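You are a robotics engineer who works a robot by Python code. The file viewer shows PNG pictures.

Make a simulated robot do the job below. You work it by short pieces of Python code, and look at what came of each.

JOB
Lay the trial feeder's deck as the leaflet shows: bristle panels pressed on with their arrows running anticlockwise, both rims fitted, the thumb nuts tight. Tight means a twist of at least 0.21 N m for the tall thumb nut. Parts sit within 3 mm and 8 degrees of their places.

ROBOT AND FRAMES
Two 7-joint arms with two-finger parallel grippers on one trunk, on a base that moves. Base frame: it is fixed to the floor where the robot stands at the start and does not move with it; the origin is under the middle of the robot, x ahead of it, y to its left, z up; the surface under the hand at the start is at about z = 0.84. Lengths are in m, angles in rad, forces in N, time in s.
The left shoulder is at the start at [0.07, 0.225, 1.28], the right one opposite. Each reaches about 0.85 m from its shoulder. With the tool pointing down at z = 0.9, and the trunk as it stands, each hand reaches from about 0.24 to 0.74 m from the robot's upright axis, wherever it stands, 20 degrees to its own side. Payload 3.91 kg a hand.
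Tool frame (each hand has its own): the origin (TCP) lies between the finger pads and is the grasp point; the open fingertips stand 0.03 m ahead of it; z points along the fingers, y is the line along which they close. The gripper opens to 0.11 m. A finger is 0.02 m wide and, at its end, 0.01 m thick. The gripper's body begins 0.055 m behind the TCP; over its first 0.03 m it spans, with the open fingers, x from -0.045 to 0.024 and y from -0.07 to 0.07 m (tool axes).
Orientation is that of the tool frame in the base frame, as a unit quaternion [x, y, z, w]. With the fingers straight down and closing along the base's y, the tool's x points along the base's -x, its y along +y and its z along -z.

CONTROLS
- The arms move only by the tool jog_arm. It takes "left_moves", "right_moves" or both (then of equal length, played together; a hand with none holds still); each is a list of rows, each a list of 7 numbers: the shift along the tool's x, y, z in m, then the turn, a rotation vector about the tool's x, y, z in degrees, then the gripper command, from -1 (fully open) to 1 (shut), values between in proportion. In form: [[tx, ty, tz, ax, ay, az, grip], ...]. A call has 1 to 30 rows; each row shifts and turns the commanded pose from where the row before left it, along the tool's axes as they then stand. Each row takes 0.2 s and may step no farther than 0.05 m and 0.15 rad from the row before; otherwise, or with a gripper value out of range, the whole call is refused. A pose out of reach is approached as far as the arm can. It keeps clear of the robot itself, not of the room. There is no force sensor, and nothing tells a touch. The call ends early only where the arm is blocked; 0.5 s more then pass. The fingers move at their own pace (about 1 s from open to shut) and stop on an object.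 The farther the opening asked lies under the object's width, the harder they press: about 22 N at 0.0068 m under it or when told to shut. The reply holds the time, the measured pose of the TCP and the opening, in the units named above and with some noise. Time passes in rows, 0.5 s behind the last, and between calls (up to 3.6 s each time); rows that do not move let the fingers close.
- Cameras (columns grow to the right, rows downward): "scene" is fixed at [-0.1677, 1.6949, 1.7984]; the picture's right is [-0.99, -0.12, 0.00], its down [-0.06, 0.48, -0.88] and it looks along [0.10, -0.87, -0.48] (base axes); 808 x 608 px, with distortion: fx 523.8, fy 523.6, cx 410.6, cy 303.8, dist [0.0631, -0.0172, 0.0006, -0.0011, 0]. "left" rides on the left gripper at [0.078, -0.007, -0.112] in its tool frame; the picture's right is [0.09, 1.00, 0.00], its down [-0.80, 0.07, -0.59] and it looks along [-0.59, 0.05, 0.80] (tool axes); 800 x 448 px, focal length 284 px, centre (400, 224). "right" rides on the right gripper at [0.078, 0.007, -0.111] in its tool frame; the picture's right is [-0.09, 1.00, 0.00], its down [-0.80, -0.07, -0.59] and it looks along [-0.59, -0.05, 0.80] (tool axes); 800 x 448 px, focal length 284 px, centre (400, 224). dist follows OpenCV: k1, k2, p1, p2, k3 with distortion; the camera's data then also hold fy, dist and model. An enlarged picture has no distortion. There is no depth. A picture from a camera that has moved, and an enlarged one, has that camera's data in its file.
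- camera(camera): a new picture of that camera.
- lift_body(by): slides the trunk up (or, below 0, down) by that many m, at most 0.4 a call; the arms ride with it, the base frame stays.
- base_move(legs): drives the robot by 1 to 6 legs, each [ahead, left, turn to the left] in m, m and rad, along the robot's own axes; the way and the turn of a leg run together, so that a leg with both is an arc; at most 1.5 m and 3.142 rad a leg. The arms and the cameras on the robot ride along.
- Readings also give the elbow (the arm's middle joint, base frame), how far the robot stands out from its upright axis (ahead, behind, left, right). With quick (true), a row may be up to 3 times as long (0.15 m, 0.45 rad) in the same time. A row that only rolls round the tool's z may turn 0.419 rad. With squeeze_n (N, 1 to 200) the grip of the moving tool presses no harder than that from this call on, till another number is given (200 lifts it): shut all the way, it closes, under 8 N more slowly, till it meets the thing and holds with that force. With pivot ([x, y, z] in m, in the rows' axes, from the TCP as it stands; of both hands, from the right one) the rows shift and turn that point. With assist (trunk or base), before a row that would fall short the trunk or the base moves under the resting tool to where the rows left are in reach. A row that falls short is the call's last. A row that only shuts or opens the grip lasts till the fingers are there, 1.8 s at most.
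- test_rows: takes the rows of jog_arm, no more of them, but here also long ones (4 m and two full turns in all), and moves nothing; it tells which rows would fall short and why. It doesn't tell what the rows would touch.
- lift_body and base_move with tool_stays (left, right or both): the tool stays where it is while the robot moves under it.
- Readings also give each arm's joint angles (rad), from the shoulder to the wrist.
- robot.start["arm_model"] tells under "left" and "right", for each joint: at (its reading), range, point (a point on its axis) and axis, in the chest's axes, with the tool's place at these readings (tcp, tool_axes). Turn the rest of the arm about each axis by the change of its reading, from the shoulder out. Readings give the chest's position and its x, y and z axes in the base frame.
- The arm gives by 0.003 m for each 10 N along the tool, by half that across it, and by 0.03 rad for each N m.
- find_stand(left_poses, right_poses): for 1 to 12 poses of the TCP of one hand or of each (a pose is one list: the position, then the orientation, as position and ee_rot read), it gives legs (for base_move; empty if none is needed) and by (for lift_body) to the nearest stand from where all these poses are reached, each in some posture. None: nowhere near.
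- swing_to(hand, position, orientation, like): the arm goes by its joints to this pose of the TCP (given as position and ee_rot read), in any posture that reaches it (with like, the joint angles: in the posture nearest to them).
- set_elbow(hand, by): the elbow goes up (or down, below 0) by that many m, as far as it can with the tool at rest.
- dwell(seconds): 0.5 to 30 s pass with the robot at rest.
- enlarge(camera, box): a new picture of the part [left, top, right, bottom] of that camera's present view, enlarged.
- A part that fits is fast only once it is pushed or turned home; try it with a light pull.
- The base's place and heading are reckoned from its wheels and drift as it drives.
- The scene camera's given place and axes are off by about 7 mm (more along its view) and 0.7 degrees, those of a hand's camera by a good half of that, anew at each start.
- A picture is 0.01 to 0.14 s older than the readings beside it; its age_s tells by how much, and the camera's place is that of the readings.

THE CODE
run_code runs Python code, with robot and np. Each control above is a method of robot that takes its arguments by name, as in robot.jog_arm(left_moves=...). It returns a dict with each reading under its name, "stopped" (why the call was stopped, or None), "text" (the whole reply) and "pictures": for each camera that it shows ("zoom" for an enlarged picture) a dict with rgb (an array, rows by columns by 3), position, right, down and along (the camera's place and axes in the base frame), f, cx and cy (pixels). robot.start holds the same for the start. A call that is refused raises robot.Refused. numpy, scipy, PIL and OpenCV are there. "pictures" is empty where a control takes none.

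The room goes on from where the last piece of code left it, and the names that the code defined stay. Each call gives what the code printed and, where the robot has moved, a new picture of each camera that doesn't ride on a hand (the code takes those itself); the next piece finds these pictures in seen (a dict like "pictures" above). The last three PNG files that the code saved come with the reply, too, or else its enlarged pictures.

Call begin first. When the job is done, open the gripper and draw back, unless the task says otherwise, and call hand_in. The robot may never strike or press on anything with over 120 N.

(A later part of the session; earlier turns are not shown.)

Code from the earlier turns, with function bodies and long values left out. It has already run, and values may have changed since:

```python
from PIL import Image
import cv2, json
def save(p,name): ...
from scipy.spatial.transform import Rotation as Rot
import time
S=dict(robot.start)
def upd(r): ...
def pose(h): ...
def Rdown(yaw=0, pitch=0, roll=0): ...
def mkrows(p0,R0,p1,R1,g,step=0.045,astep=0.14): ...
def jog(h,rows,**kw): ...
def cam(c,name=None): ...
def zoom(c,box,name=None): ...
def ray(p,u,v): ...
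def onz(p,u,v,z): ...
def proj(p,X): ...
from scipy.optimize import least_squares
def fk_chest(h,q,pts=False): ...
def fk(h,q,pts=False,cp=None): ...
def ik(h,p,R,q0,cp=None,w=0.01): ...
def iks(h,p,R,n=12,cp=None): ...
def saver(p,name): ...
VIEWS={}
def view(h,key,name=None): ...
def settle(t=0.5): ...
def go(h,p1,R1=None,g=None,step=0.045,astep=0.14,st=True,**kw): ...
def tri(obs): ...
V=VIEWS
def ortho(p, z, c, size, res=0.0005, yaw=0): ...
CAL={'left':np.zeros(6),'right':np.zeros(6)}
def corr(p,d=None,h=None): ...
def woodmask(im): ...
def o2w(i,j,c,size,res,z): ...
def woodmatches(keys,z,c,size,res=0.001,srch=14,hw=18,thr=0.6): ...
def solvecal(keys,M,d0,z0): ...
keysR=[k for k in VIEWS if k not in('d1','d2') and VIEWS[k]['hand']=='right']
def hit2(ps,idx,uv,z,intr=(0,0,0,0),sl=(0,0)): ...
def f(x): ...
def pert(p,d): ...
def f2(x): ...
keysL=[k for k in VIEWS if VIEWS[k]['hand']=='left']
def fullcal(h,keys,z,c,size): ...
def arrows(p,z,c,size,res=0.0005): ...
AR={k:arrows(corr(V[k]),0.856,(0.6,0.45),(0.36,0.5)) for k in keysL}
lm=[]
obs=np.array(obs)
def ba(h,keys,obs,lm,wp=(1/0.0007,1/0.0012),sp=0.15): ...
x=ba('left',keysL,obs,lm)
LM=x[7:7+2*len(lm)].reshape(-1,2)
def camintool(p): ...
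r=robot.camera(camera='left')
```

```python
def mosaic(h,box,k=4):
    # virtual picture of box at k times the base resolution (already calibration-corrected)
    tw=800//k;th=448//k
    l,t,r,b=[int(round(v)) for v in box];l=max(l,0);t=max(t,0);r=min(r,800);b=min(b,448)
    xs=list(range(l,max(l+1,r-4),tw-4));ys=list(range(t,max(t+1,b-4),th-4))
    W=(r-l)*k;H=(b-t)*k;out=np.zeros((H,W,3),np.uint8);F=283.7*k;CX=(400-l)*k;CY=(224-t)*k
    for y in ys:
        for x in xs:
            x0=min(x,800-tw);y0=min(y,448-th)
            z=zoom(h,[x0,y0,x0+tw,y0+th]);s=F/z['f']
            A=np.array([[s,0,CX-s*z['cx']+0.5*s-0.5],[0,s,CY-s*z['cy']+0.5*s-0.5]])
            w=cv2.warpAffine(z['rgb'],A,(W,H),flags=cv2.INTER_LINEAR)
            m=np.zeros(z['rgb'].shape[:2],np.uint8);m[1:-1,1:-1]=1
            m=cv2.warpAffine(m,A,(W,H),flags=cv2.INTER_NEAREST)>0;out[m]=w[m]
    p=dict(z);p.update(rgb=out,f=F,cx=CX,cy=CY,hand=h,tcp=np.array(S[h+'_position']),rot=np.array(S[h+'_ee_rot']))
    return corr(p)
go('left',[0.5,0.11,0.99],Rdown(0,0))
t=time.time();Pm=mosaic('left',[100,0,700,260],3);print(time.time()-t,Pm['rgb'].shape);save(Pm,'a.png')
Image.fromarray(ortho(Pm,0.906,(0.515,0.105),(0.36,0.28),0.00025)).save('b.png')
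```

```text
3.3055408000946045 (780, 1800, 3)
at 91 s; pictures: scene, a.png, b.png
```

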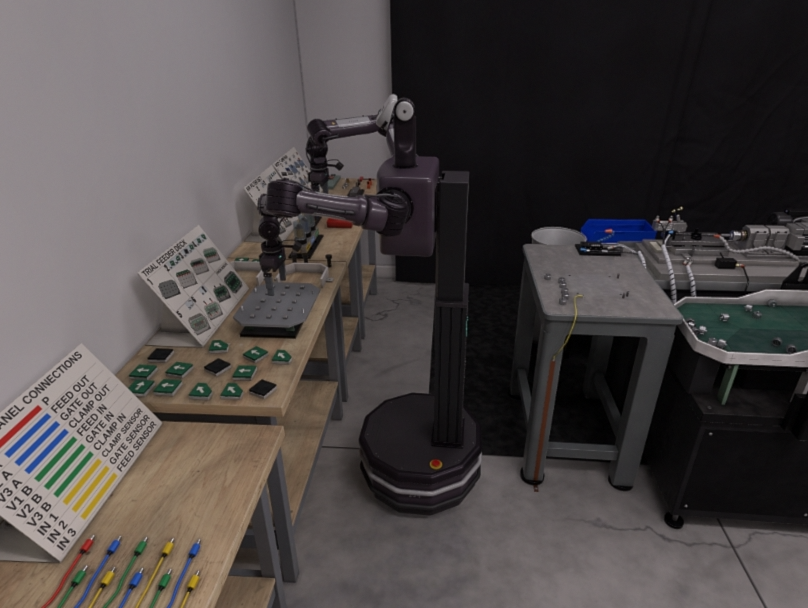

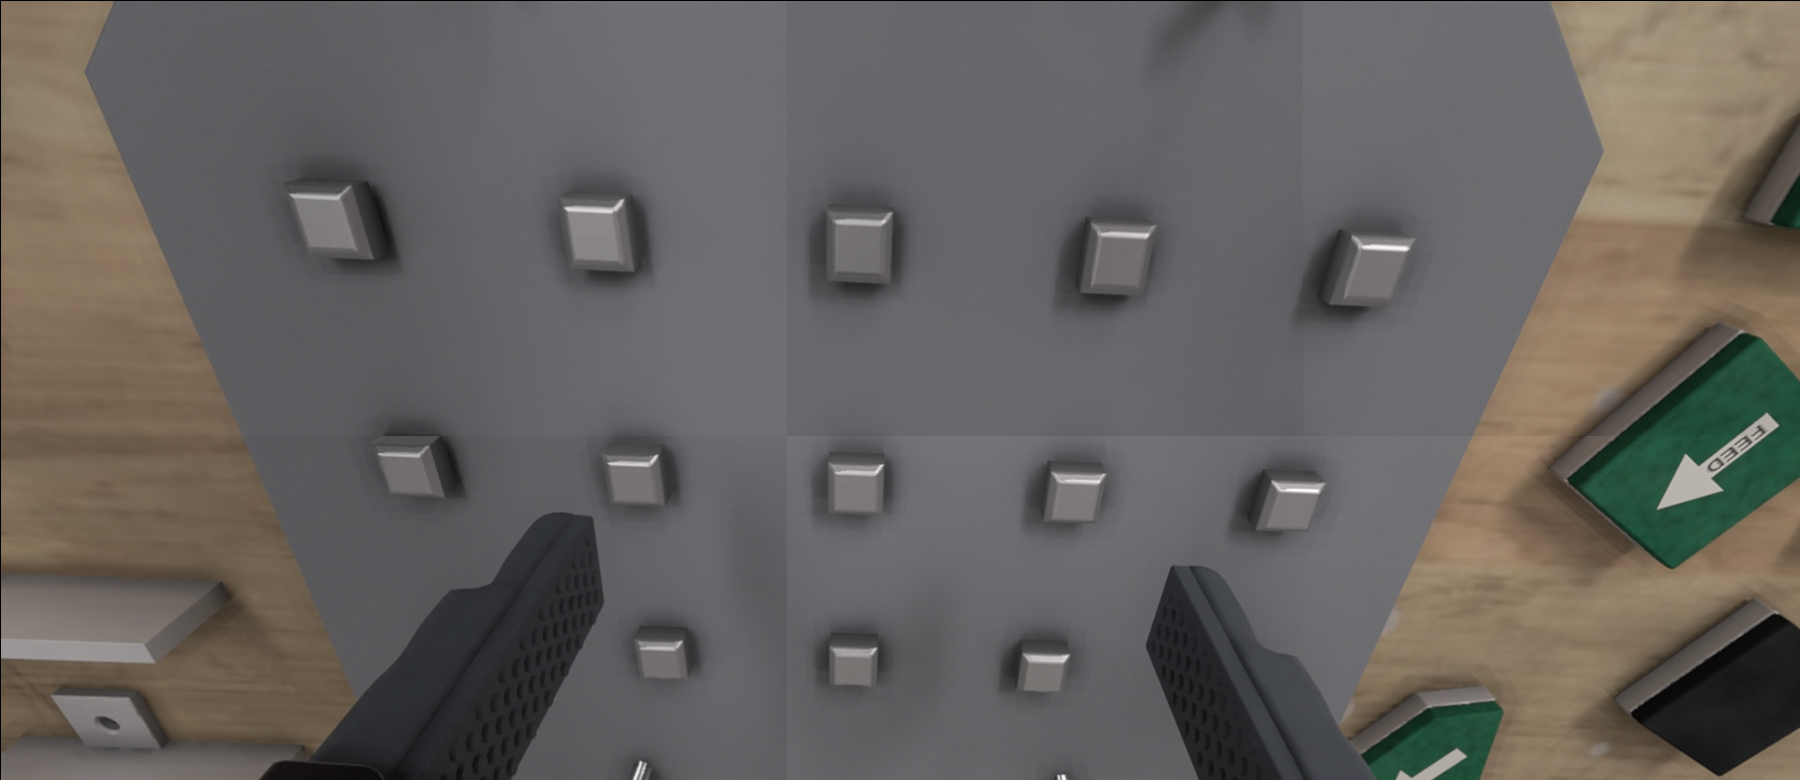

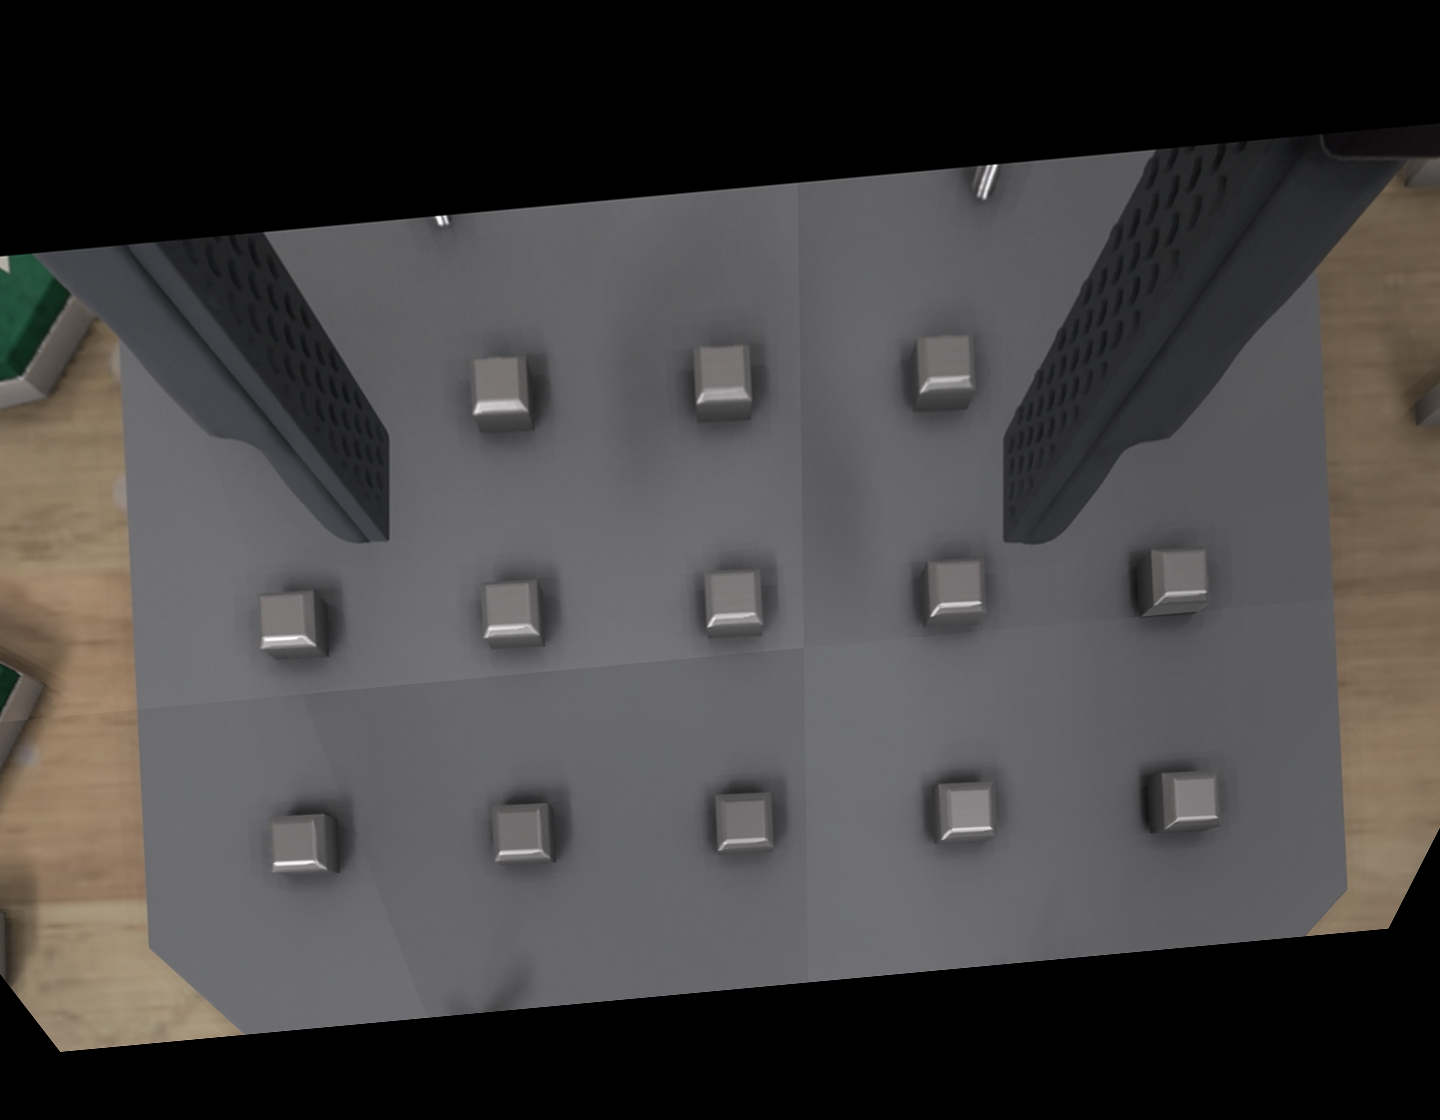

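```python
from scipy.ndimage import map_coordinates,gaussian_filter1d
def fimg(p):
    if 'fl' not in p: p['fl']=p['rgb'].astype(np.float32)
    return p['fl']
def edge_samples(p,A,B,n,sw,tw=2,feat=None,m=0.1,sig=0.8,thr=3):
    # returns measured (u,v,strength) near projected segment A-B
    a=proj(p,A);b=proj(p,B);L=np.linalg.norm(b-a)
    if L<2 or (A-p['position'])@p['along']<0.03 or (B-p['position'])@p['along']<0.03: return np.zeros((0,3))
    t=(b-a)/L;nn=np.array([-t[1],t[0]]);im=fimg(p);H,W=im.shape[:2]
    ts=np.linspace(m,1-m,n);C=proj(p,A+(B-A)*ts[:,None])
    s=np.arange(-sw-2,sw+2.01,0.5);w=np.arange(-tw,tw+0.1,1.0)
    P=C[:,None,None,:]+s[None,:,None,None]*nn+w[None,None,:,None]*t-0.5
    ok=(P[...,0].min((1,2))>1)&(P[...,0].max((1,2))<W-2)&(P[...,1].min((1,2))>1)&(P[...,1].max((1,2))<H-2)
    v=cv2.remap(im,P[...,0].reshape(n,-1).astype(np.float32),P[...,1].reshape(n,-1).astype(np.float32),cv2.INTER_LINEAR).reshape(n,len(s),len(w),3).mean(2)
    if feat is None: g=np.linalg.norm(gaussian_filter1d(v,sig*2,axis=1,order=1),axis=2)*2
    else: g=feat(v,sig*2)*2
    out=[]
    for i in range(n):
        if not ok[i]: continue
        j=4+np.argmax(g[i,4:-4])
        if g[i,j]<thr or g[i,j]<g[i,j-1] or g[i,j]<g[i,j+1]: continue
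        d=0.5*(g[i,j-1]-g[i,j+1])/(g[i,j-1]-2*g[i,j]+g[i,j+1]-1e-9)
        out.append((*(C[i]+nn*(s[j]+d*0.5)),g[i,j]))
    return np.array(out).reshape(-1,3)
def line_res(p,A,B,uv):
    a=proj(p,A);b=proj(p,B);t=(b-a)/np.linalg.norm(b-a)
    return (uv-a)@np.array([-t[1],t[0]])
def T2(x,y,z,yaw,P):
    c,s=np.cos(yaw),np.sin(yaw);P=np.atleast_2d(P)
    return np.c_[x+c*P[:,0]-s*P[:,1],y+s*P[:,0]+c*P[:,1],z+(P[:,2] if P.shape[1]>2 else 0*P[:,0])]
def octa(a,b,c1,c2): return np.array([[a,-b+c2],[a,b-c2],[a-c1,b],[-a+c1,b],[-a,b-c2],[-a,-b+c2],[-a+c1,-b],[a-c1,-b]])
def outward(A,B): t=B-A;return np.array([t[1],-t[0],0])/np.linalg.norm(t[:2])
def overlay(p,segs,name=None,pts=None,crop=None,sc=1,col=(255,0,0)):
    im=cv2.resize(p['rgb'],None,fx=sc,fy=sc,interpolation=cv2.INTER_CUBIC) if sc!=1 else p['rgb'].copy()
    for A,B in segs:
        a=(proj(p,A)*sc-0.5)*16;b=(proj(p,B)*sc-0.5)*16
        cv2.line(im,tuple(int(v) for v in a),tuple(int(v) for v in b),col,1,cv2.LINE_AA,4)
    if pts is not None:
        for u in pts: cv2.circle(im,(int((u[0]*sc-0.5)*16),int((u[1]*sc-0.5)*16)),24,(0,255,255),-1,cv2.LINE_AA,4)
    if crop is not None: im=im[crop[1]:crop[3],crop[0]:crop[2]]
    if name: Image.fromarray(im).save(name)
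    return im
def loop(P): return [(P[i],P[(i+1)%len(P)]) for i in range(len(P))]
ims=[ortho(corr(V[k]),0.898,(0.51,0.105),(0.36,0.3),0.0005) for k in('c0','c4','f14','e9')]
Image.fromarray(np.vstack([np.hstack(ims[:2]),np.hstack(ims[2:])])).save('a.png')
```

```text
at 91 s; pictures: a.png
```

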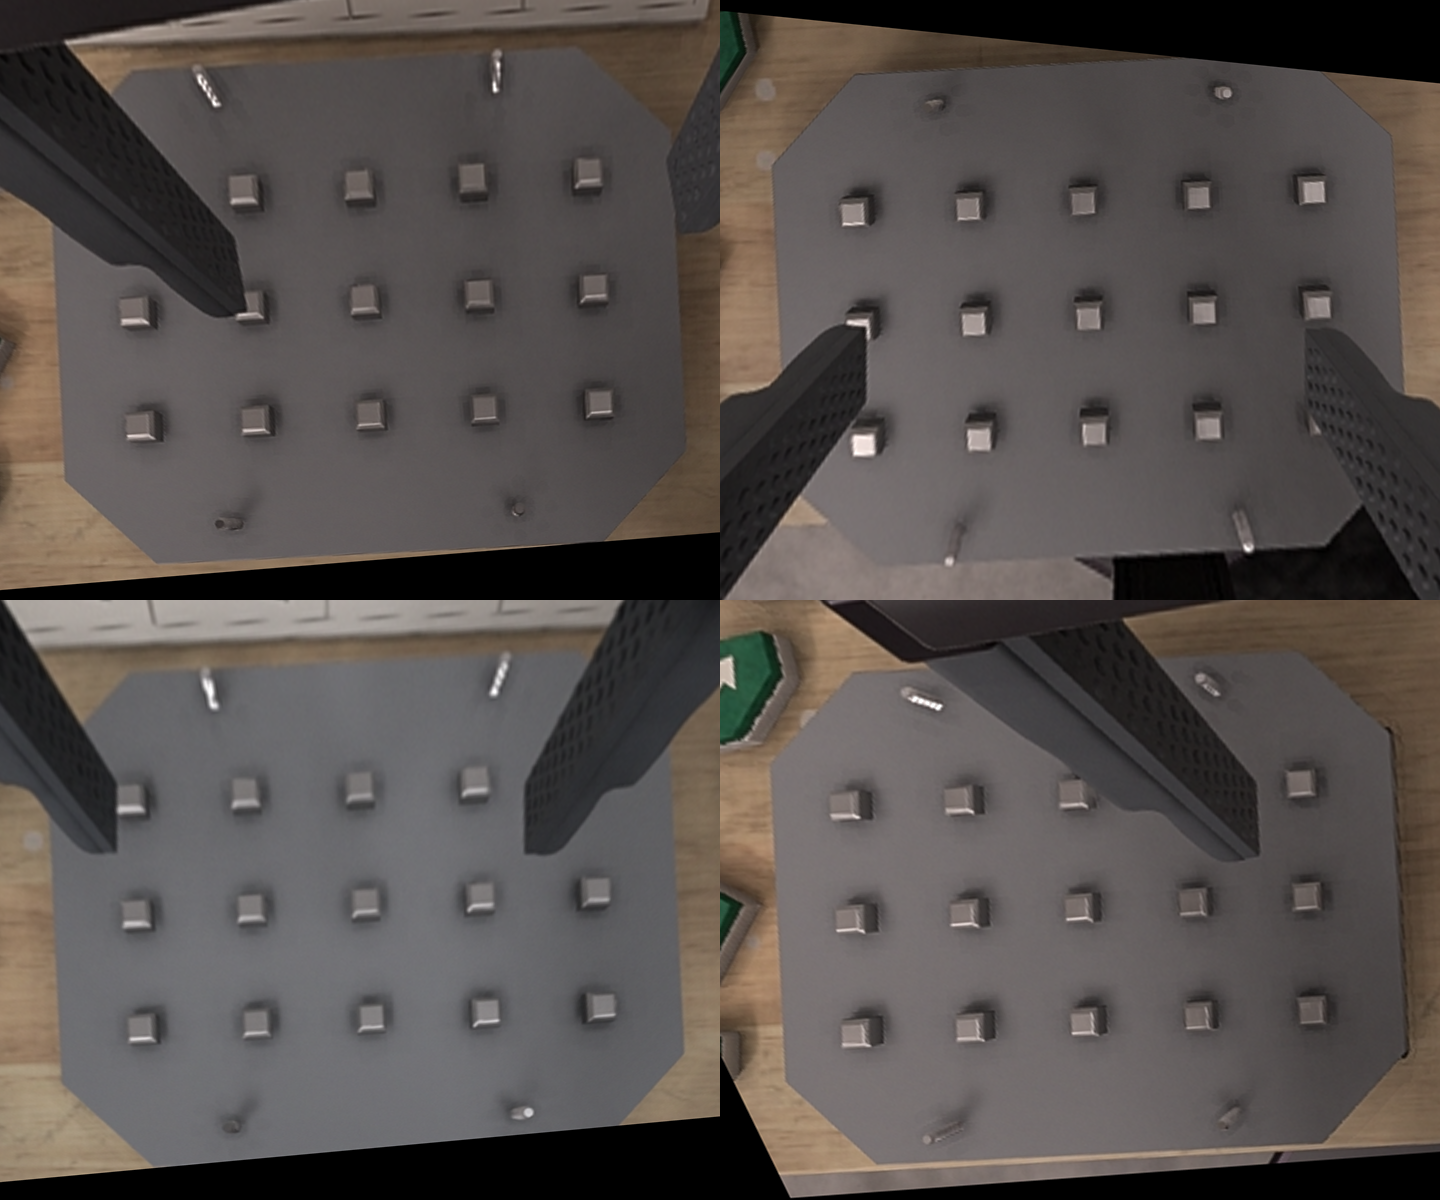

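```python
def gripmask(h):
    # pixels of the base picture taken by the open gripper (rough)
    m=np.zeros((448,800),np.uint8)
    if h=='left':
        cv2.fillPoly(m,[np.array([[80,448],[150,300],[175,250],[245,190],[280,165],[305,168],[306,205],[272,260],[510,272],[478,215],[486,183],[512,183],[540,212],[565,270],[600,285],[680,448]])],1)
    else:
        cv2.fillPoly(m,[np.array([[75,448],[140,320],[170,280],[200,270],[245,208],[283,176],[306,178],[315,212],[285,273],[540,260],[503,200],[507,158],[535,156],[580,190],[625,252],[670,258],[770,448]])],1)
    return m
GM={h:gripmask(h) for h in('left','right')}
def notgrip(p,uv,m=None):
    if m is None: m=GM[p['hand']]
    u=np.clip(((uv[:,0]-p['cx'])*283.7/p['f']+400).astype(int),0,799);v=np.clip(((uv[:,1]-p['cy'])*283.7/p['f']+224).astype(int),0,447)
    return m[v,u]==0
ks=['c0','c1','c2','c3','c4','e0','e1','e4','e7','e9','e10','f14','l0','f9','f12']
PS=[corr(V[k]) for k in ks]
x=np.array([0.506,0.100,0.898,np.radians(2.8),0.1225,0.156,0.044,0.044])
for sw in(6,3,2):
    Pw=T2(*x[:4],octa(*x[4:]));ob=[]
    for i,p in enumerate(PS):
        for j,(A,B) in enumerate(loop(Pw)):
            if (p['position']-A)@outward(A,B)>-0.005: continue
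            e=edge_samples(p,A,B,12,sw,thr=5);e=e[notgrip(p,e)]
            if len(e)>2: ob.append((i,j,e))
    def f(y):
        L=loop(T2(*y[:4],octa(*y[4:8])));D=y[8:].reshape(-1,6);Q=[pert(p,D[i]) for i,p in enumerate(PS)]
        return np.concatenate([line_res(Q[i],*L[j],e[:,:2])/0.3 for i,j,e in ob]+[(D*([1400]*3+[800]*3)).ravel()])
    s=least_squares(f,np.r_[x,np.zeros(6*len(PS))],loss='soft_l1',x_scale=0.001,max_nfev=15);x=s.x[:8];print(x*1000,np.median(np.abs(s.fun))*0.3)
print(s.x[8:].reshape(-1,6)*1000)
DECK=x.copy()
```

```text
[505.4104 101.6486 898.7367  48.3585 123.3909 155.1987  43.7296  43.7674] 0.10987605539842062
[505.3174 101.8633 898.6166  48.3698 123.3702 155.3175  43.6914  43.7235] 0.097717778407466
[505.4187 101.9879 898.4646  48.296  123.4551 155.3599  43.731   43.6943] 0.09774759631962672
[[-0.8072  0.537  -0.2193  1.9927  2.0521 -0.4506]
 [-0.1164 -1.0573 -0.1193  0.6561  1.1394 -0.7036]
 [ 0.019  -0.3478 -0.3935 -0.6327  0.41    0.2047]
 [ 1.6478  0.2037 -0.1016 -2.2146  0.2028 -1.5186]
 [ 0.6849  0.0025  0.3705  6.0588 -0.0817  3.1016]
 [-0.1998 -0.8482  0.0509 -0.5965 -0.3151 -0.4127]
 [ 0.031   1.4721 -0.0551  1.2796  0.0817  0.3996]
 [ 1.1256  0.2241  0.4931  0.4339  0.1689 -0.2709]
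 [ 0.4189  0.5091  0.7417  0.8893 -0.4514  0.3634]
 [ 0.082   0.6664  0.6196  0.0947  2.0033  0.2736]
 [-0.5551  0.1441 -0.3087 -0.1706  0.2376  0.37  ]
 [ 0.0917 -0.4048 -0.3929  0.2104  0.0877 -0.1574]
 [-1.1505 -0.2722 -0.2407 -0.1965  0.5278 -0.585 ]
 [-0.     -0.     -0.     -0.     -0.      0.    ]
 [-0.5779 -0.6233 -0.0853 -0.0039  0.1685 -0.5599]]
at 91 s; pictures: none, as the robot has not moved
```

```python
VIEWS['m0']=Pm
go('left',[0.47,0.16,0.96],Rdown(0,20))
Pm2=mosaic('left',[200,0,600,260],5);save(Pm2,'a.png')
```

```text
at 93 s; pictures: scene, a.png
```

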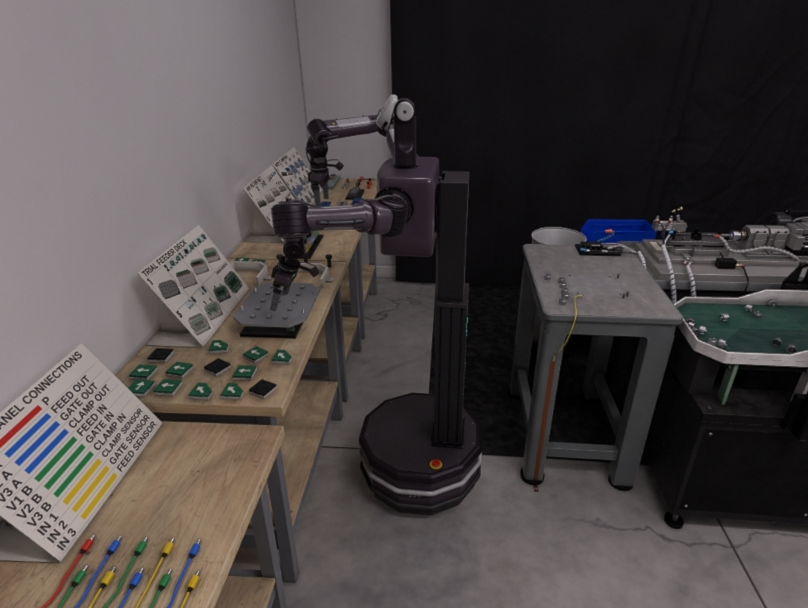

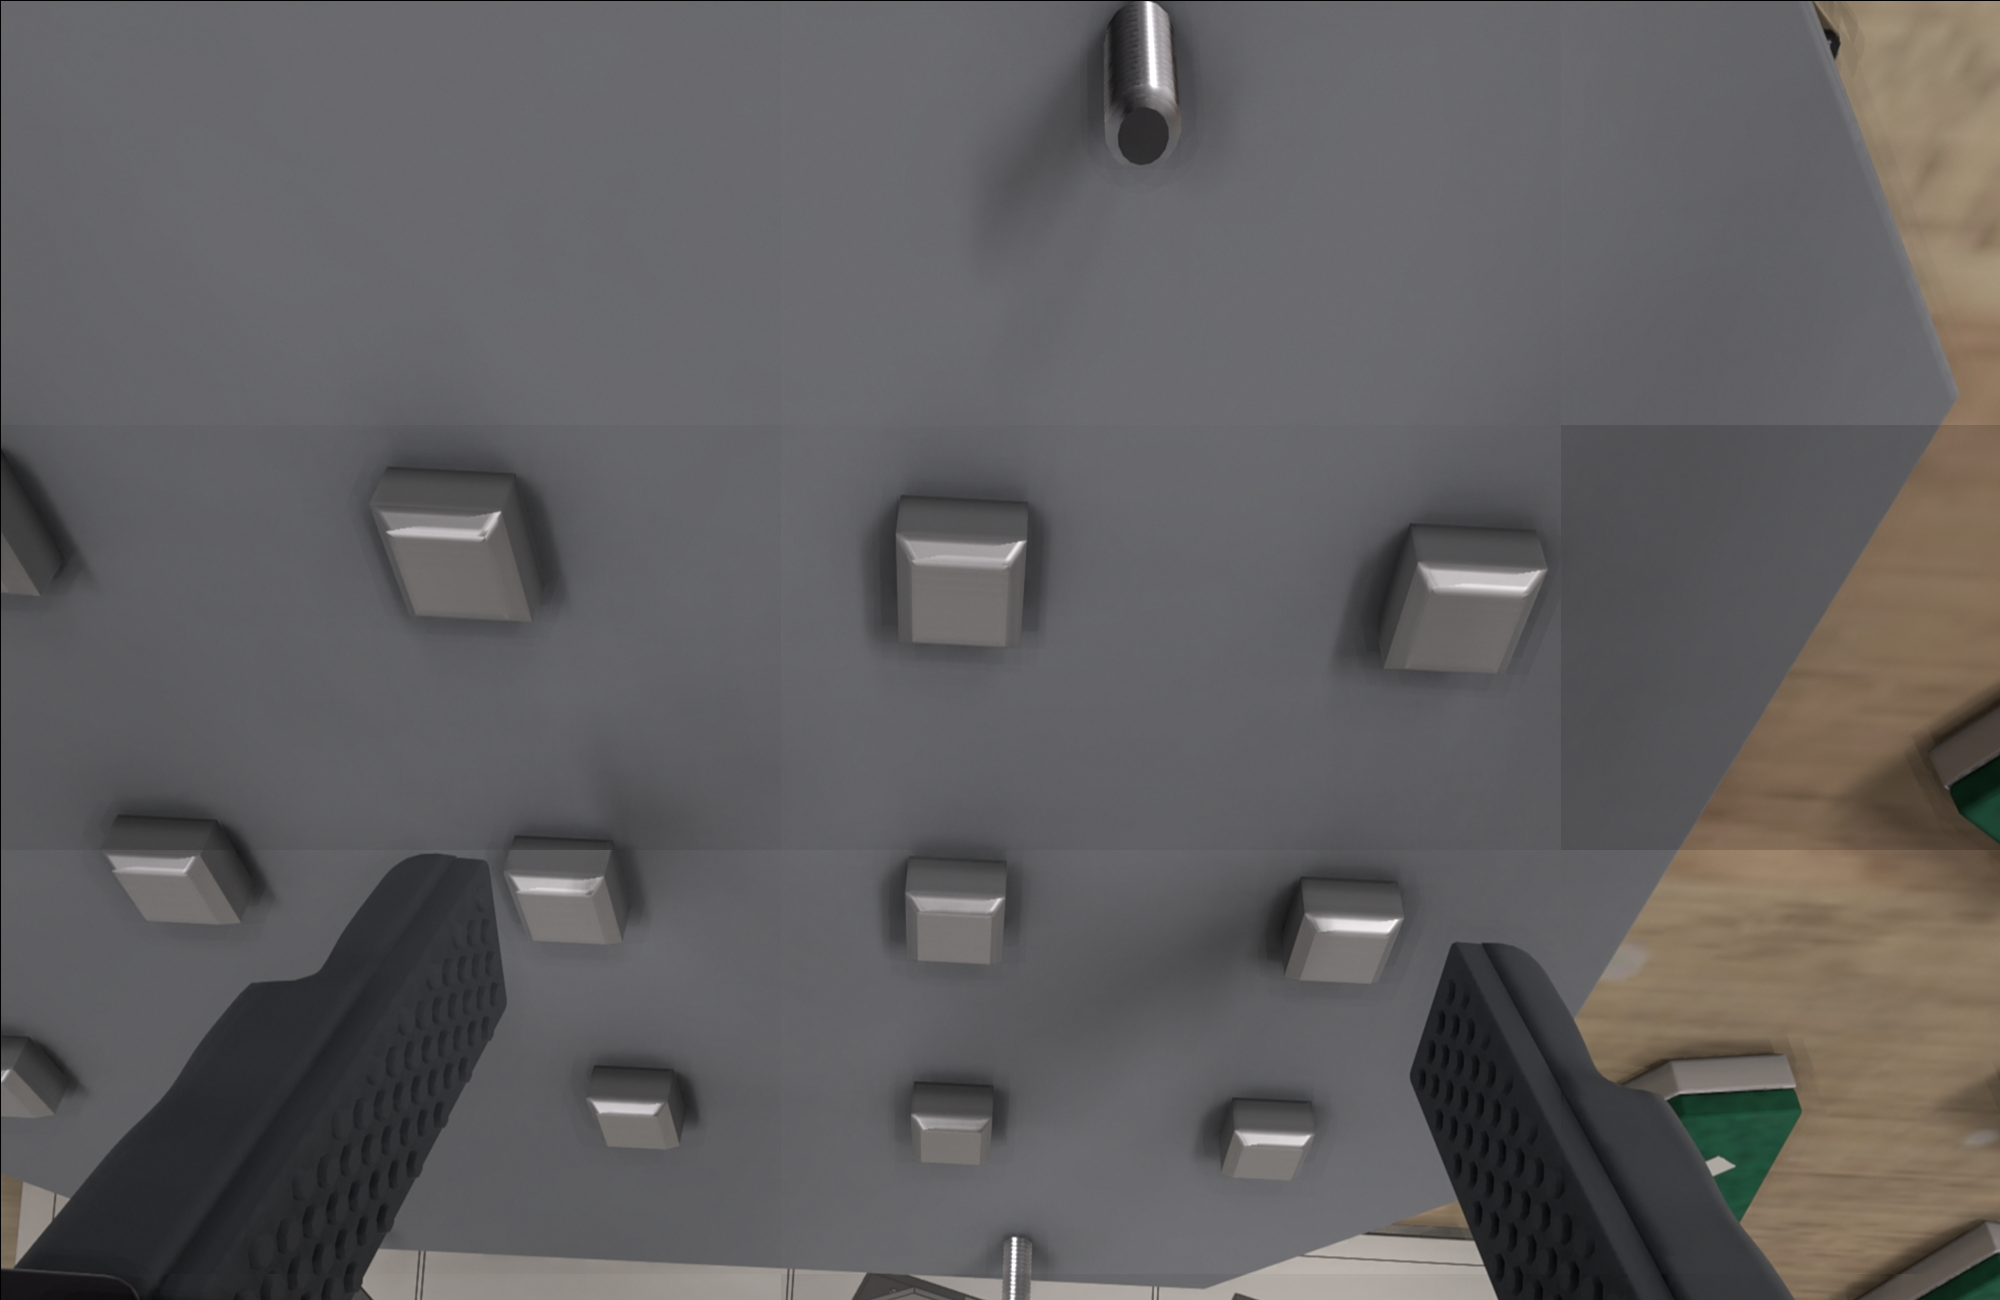

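```python
PEG=dict(pitch=0.056,w=0.007,h=0.007,c=0.002)
OCT=list(DECK[4:8])
def sq(w,z): return np.array([[w,-w,z],[w,w,z],[-w,w,z],[-w,-w,z]])
def deck_edges(camp,pegs,pitch,w,h,c,oct_,outline=True):
    # camp: camera position in deck frame; returns list of (key,A,B) in deck frame for well-defined edges
    E=[]
    if outline:
        for j,(A,B) in enumerate(loop(np.c_[octa(*oct_),np.zeros(8)])):
            if (camp-A)@outward(A,B)<-0.005: E.append((('o',j),A,B))
    for (i,j) in pegs:
        o=np.array([i*pitch,j*pitch,0])
        for s_,((A0,B0),(A1,B1),(A2,B2)) in enumerate(zip(loop(sq(w,0)+o),loop(sq(w,h-c)+o),loop(sq(w-c,h)+o))):
            d=(camp-A1)@outward(A0,B0);dz=camp[2]-h
            if d>0.3*dz: E.append((('p',i,j,s_),A0,B0))
            elif d<-1.05*dz: E.append((('p',i,j,s_),A2,B2))
            elif -0.95*dz<d<0: E.append((('p',i,j,s_),A1,B1))
    return E
ALLP=[(i,j) for i in(-1,0,1) for j in(-2,-1,0,1,2)]
def toframe(p,x):
    # express camera p in frame with pose x=(x,y,z,yaw[,rx,ry])
    R=Rot.from_euler('z',x[3])
    if len(x)>4: R=R*Rot.from_rotvec([x[4],x[5],0])
    Ri=R.inv();q=dict(p);q['position']=Ri.apply(p['position']-np.array(x[:3]))
    for k in('right','down','along'): q[k]=Ri.apply(p[k])
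    return q
PS=[Pm,Pm2]
for p in PS: fimg(p)
y=np.r_[0.056,0.007,0.007,0.002,DECK[:4],0,0,DECK[:4],0,0]
for it,sw in enumerate((3,2,1,0.7)):
    ob=[];cps=[]
    for n,p in enumerate(PS):
        q=toframe(p,y[4+6*n:10+6*n]);k=p['f']/283.7;cps.append(q['position'])
        for m,(key,A,B) in enumerate(deck_edges(q['position'],ALLP,*y[:4],OCT)):
            if it<1 and key[0]=='p': continue
            e=edge_samples(q,A,B,20 if key[0]=='o' else 4,int(sw*k),thr=1.5,m=0.15,sig=1.2);e=e[notgrip(p,e)]
            if len(e)>1: ob.append((n,m,e))
    def f(y):
        Q=[toframe(p,y[4+6*n:10+6*n]) for n,p in enumerate(PS)];E=[deck_edges(c,ALLP,*y[:4],OCT) for c in cps]
        return np.concatenate([line_res(Q[n],*E[n][m][1:],e[:,:2])/0.5 for n,m,e in ob]+[(y[:4]-[0.056,0.007,0.007,0.002])/0.001,y[[8,9,14,15]]/0.003])
    s=least_squares(f,y,loss='cauchy',x_scale=0.001,max_nfev=15);y=s.x;print(y*1000,np.median(np.abs(s.fun))*0.5)
for n,p in enumerate(PS):
    q=toframe(p,y[4+6*n:10+6*n]);overlay(q,[e[1:] for e in deck_edges(q['position'],ALLP,*y[:4],OCT)],'ab'[n]+'.png')
```

```text
[ 56.       7.       7.       2.     505.4811 101.6138 898.8879  48.4068  -0.0657  -0.085  504.8207 100.9884 898.8274  48.4276  -0.2253  -0.2537] 0.08522626493689944
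Traceback (most recent call last):
  File "code26", line 41, in <module>
    s=least_squares(f,y,loss='cauchy',x_scale=0.001,max_nfev=15);y=s.x;print(y*1000,np.median(np.abs(s.fun))*0.5)
  File "code26", line 40, in f
    return np.concatenate([line_res(Q[n],*E[n][m][1:],e[:,:2])/0.5 for n,m,e in ob]+[(y[:4]-[0.056,0.007,0.007,0.002])/0.001,y[[8,9,14,15]]/0.003])
                                          ~~~~^^^
IndexError: list index out of range
at 93 s; pictures: none, as the robot has not moved
```

```python
def dedge(key,pg):
    if key[0]=='o': return loop(np.c_[octa(*OCT),np.zeros(8)])[key[1]]
    _,i,j,s_,lv=key;pitch,w,h,c=pg
    return loop([sq(w,0),sq(w,h-c),sq(w-c,h)][lv]+np.array([i*pitch,j*pitch,0]))[s_]
def deck_keys(camp,pegs,pg,outline=True):
    E=[]
    if outline:
        for j in range(8):
            A,B=dedge(('o',j),pg)
            if (camp-A)@outward(A,B)<-0.005: E.append(('o',j))
    for (i,j) in pegs:
        for s_ in range(4):
            A,B=dedge(('p',i,j,s_,1),pg);d=(camp-A)@outward(A,B);dz=camp[2]-pg[2]
            if d>0.3*dz: E.append(('p',i,j,s_,0))
            elif d<-1.05*dz: E.append(('p',i,j,s_,2))
            elif -0.95*dz<d<0: E.append(('p',i,j,s_,1))
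    return E
for it,sw in enumerate((2,1,0.7,0.7)):
    ob=[]
    for n,p in enumerate(PS):
        q=toframe(p,y[4+6*n:10+6*n]);k=p['f']/283.7
        for key in deck_keys(q['position'],ALLP,y[:4]):
            e=edge_samples(q,*dedge(key,y[:4]),20 if key[0]=='o' else 4,int(sw*k),thr=1.5,m=0.15,sig=1.2);e=e[notgrip(p,e)]
            if len(e)>1: ob.append((n,key,e))
    def f(y):
        Q=[toframe(p,y[4+6*n:10+6*n]) for n,p in enumerate(PS)]
        return np.concatenate([line_res(Q[n],*dedge(key,y[:4]),e[:,:2])/0.5 for n,key,e in ob]+[(y[:4]-[0.056,0.007,0.007,0.002])/0.001,y[[8,9,14,15]]/0.003])
    s=least_squares(f,y,loss='cauchy',x_scale=0.001,max_nfev=15);y=s.x;print(y*1000,np.median(np.abs(s.fun))*0.5)
for n,p in enumerate(PS):
    q=toframe(p,y[4+6*n:10+6*n]);overlay(q,[dedge(k,y[:4]) for k in deck_keys(q['position'],ALLP,y[:4])],'ab'[n]+'.png')
```

```text
[ 55.7924   6.8579   7.6155   1.3845 505.496  101.6425 898.8774  48.6675  -0.2657  -0.0711 505.0804 101.2737 898.8261  48.2468  -0.6617   0.6386] 0.7181640534237966
[ 55.8854   7.0102   7.4972   1.5028 505.584  101.5966 898.8898  49.1273   0.0147   0.9756 505.1413 101.3182 898.9771  47.8977  -0.8428   2.4586] 0.306602604166893
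[ 55.9246   6.9859   7.7734   1.2266 505.5408 101.6091 898.8846  48.963   -0.0859   0.4139 505.1496 101.3215 898.9589  48.0252  -0.6122   2.5178] 0.2288776338250705
[ 55.9083   6.9668   7.9017   1.0982 505.5059 101.5902 898.8827  48.9668   0.044    0.1018 505.1657 101.3439 898.9212  48.1162  -0.6901   2.1975] 0.2017091208686181
at 93 s; pictures: a.png, b.png
```

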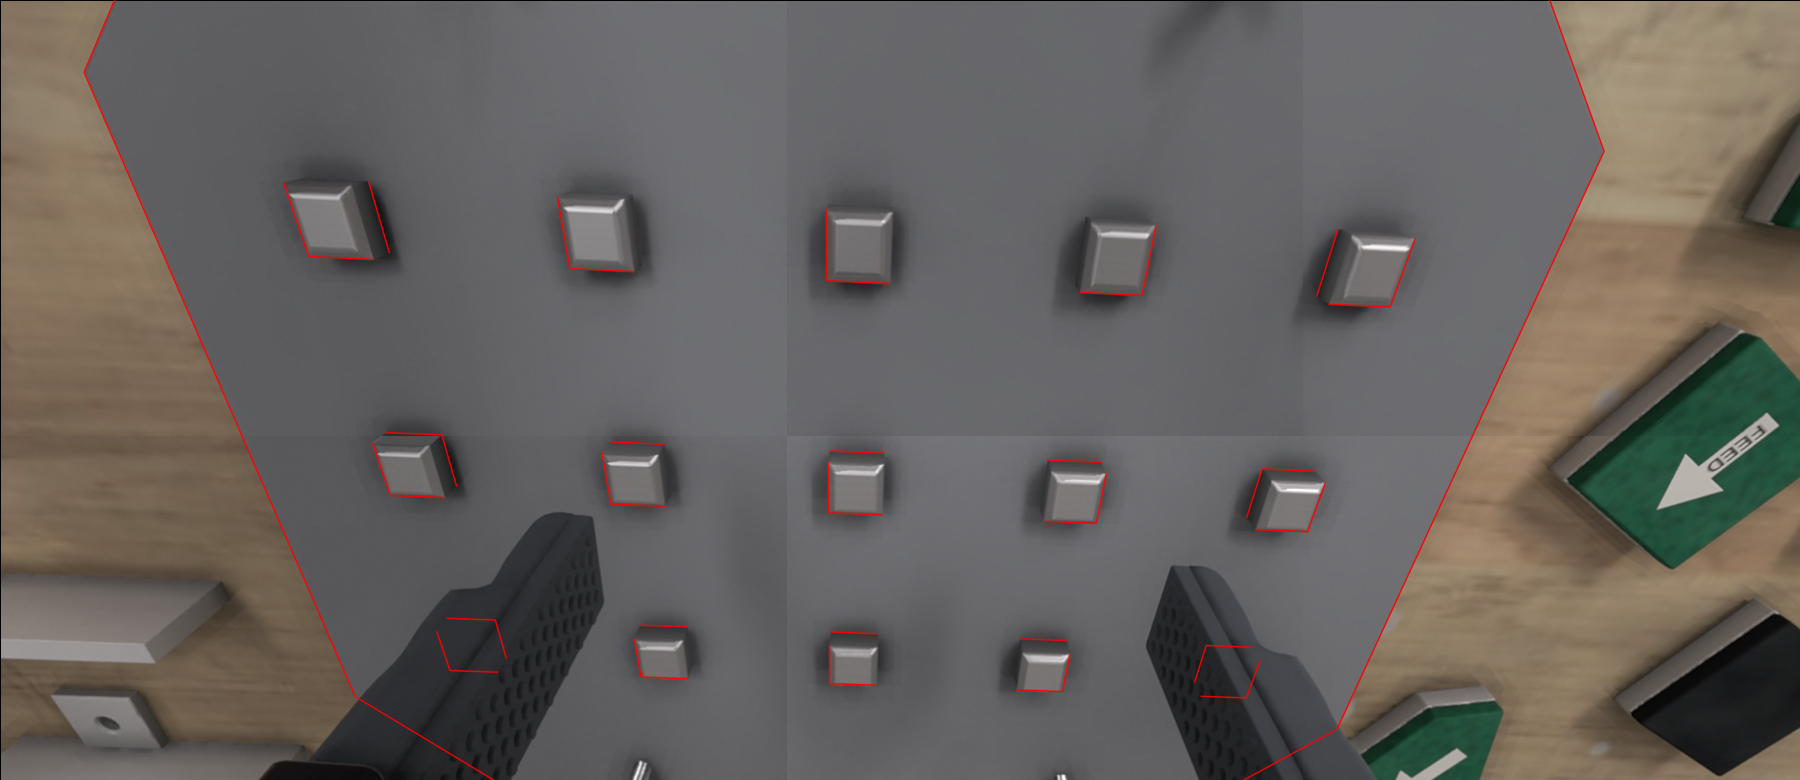

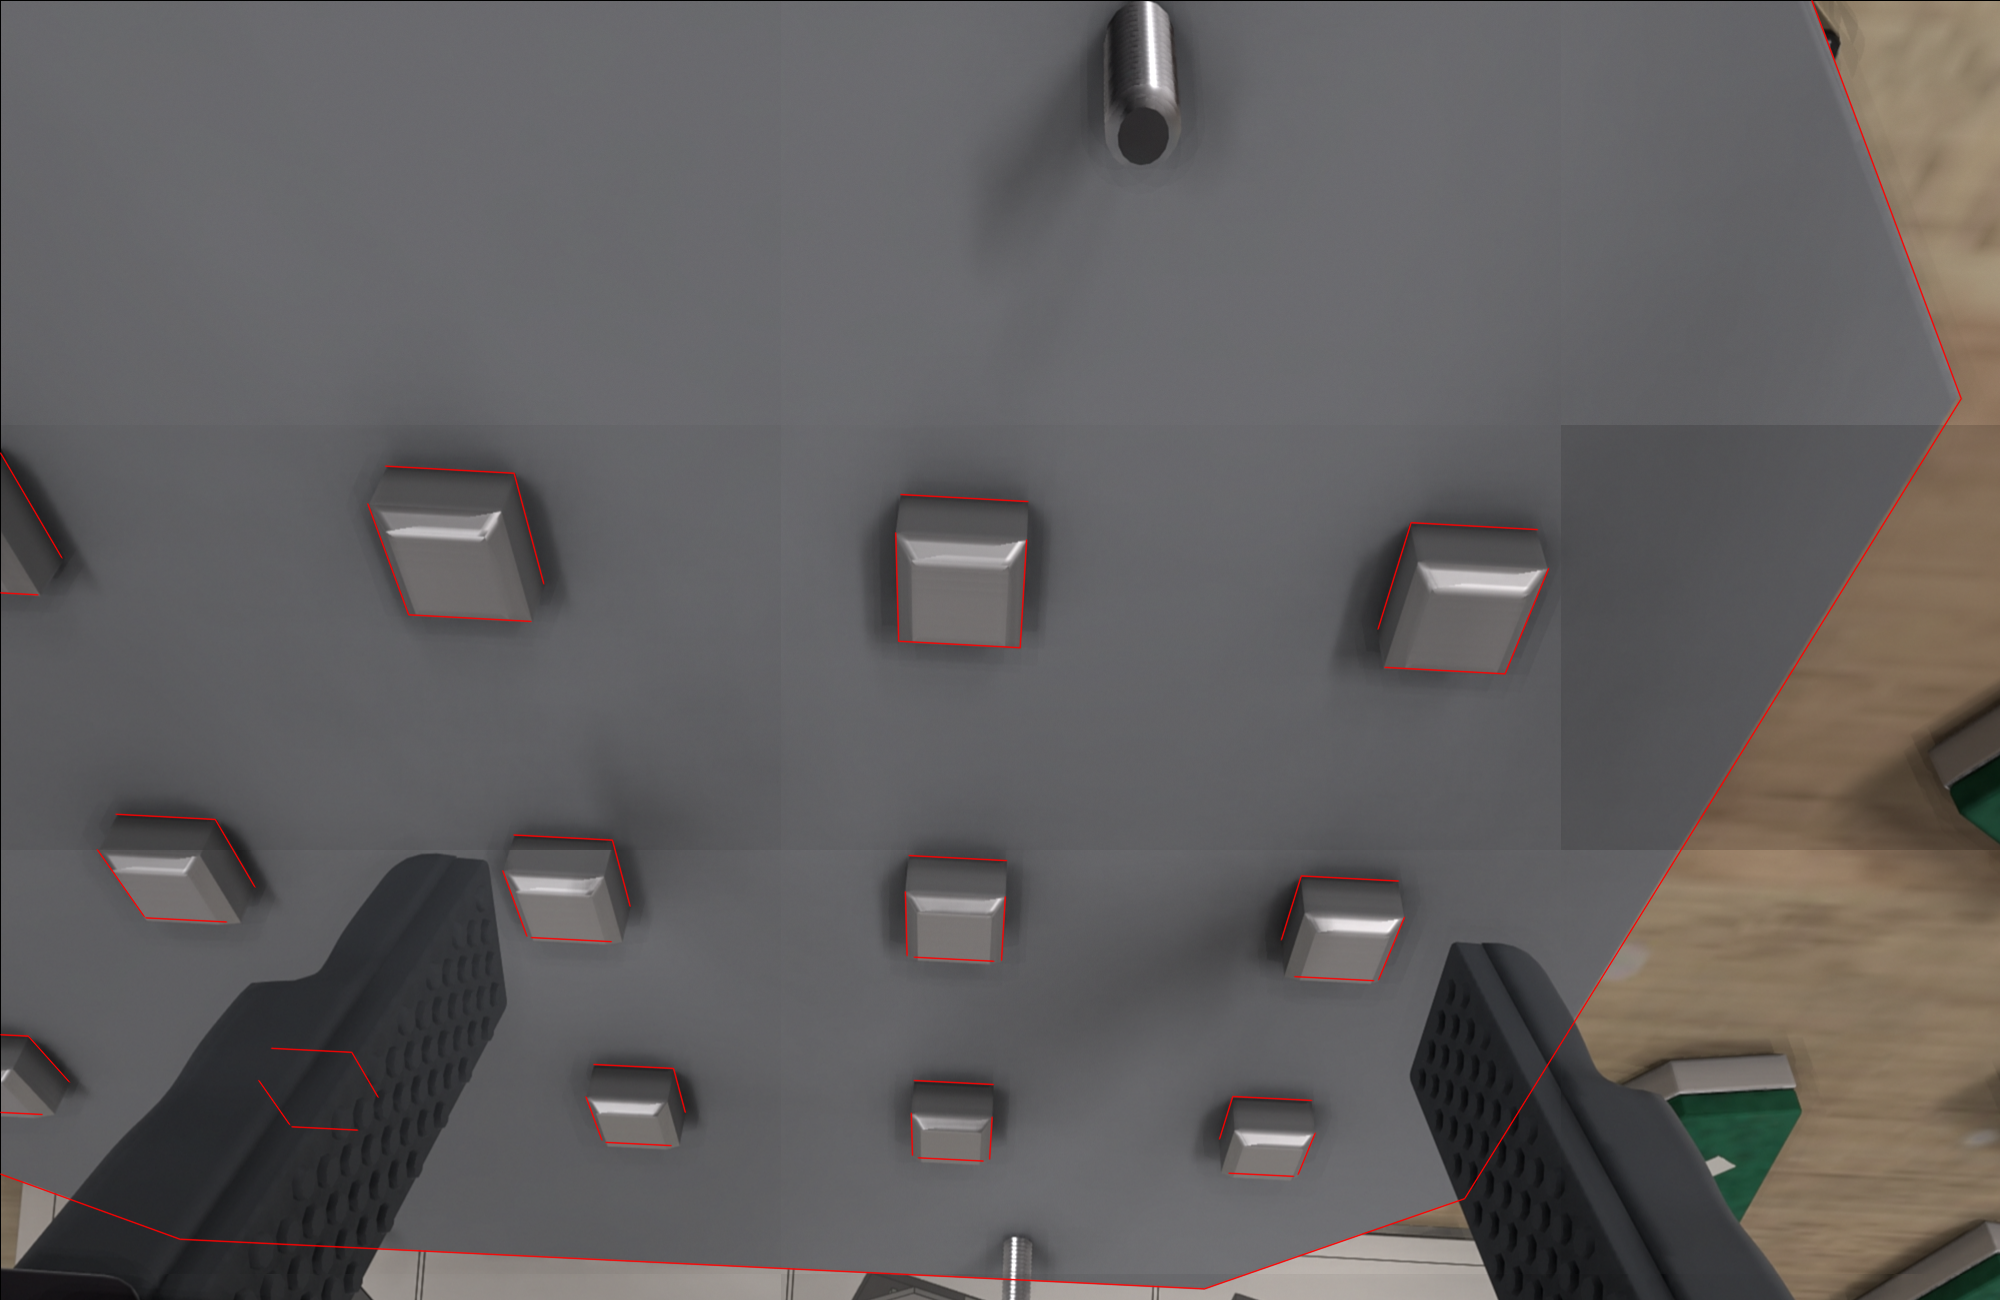

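```python
PG=np.array([0.056,0.007,0.0086,0.002]);OCT=list(np.array(OCT)*56/55.92)
# camera in tool frame (calibrated)
CT={}
for h,ks in(('left',keysL),('right',keysR)):
    B=np.mean([camintool(V[k])[1] for k in ks],0)
    c={'left':[0.078,-0.007,-0.112],'right':[0.078,0.007,-0.111]}[h]
    CT[h]=corr(dict(position=np.array(c),right=B[0],down=B[1],along=B[2]),CAL[h],h);print(h,CT[h])
def intool(p):
    q=dict(p);q.update({k:CT[p['hand']][k] for k in('position','right','down','along')});return q
q=intool(Pm2)
uv=[(488,858),(507,1003),(1452,942),(1410,1078)]
for z in(0.028,0.03,0.032): print(z,[onz(q,*u,z)[:2]*1000 for u in uv])
go('left',[0.48,0.3,1.0],Rdown(0,0))
go('left',[0.49,0.45,0.93],Rdown(0,0))
Pp=mosaic('left',[200,0,600,260],4);save(Pp,'a.png')
```

```text
left {'position': array([ 0.087 , -0.0043, -0.117 ]), 'right': array([0.093 , 0.9957, 0.0026]), 'down': array([-0.7992,  0.0762, -0.5963]), 'along': array([-0.5939,  0.0534,  0.8028])}
right {'position': array([ 0.074 ,  0.0048, -0.1055]), 'right': array([-0.0947,  0.9955,  0.0035]), 'down': array([-0.8044, -0.0744, -0.5894]), 'along': array([-0.5865, -0.0586,  0.8078])}
0.028 [array([ 10.7045, -55.1844]), array([ -8.4567, -55.2278]), array([10.4109, 55.2784]), array([-8.9376, 55.5174])]
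0.03 [array([  9.6523, -55.8864]), array([ -9.7733, -55.9303]), array([ 9.3546, 56.1005]), array([-10.2608,  56.3428])]
0.032 [array([  8.6   , -56.5883]), array([-11.0899, -56.6328]), array([ 8.2983, 56.9226]), array([-11.584 ,  57.1682])]
at 97 s; pictures: scene, a.png
```

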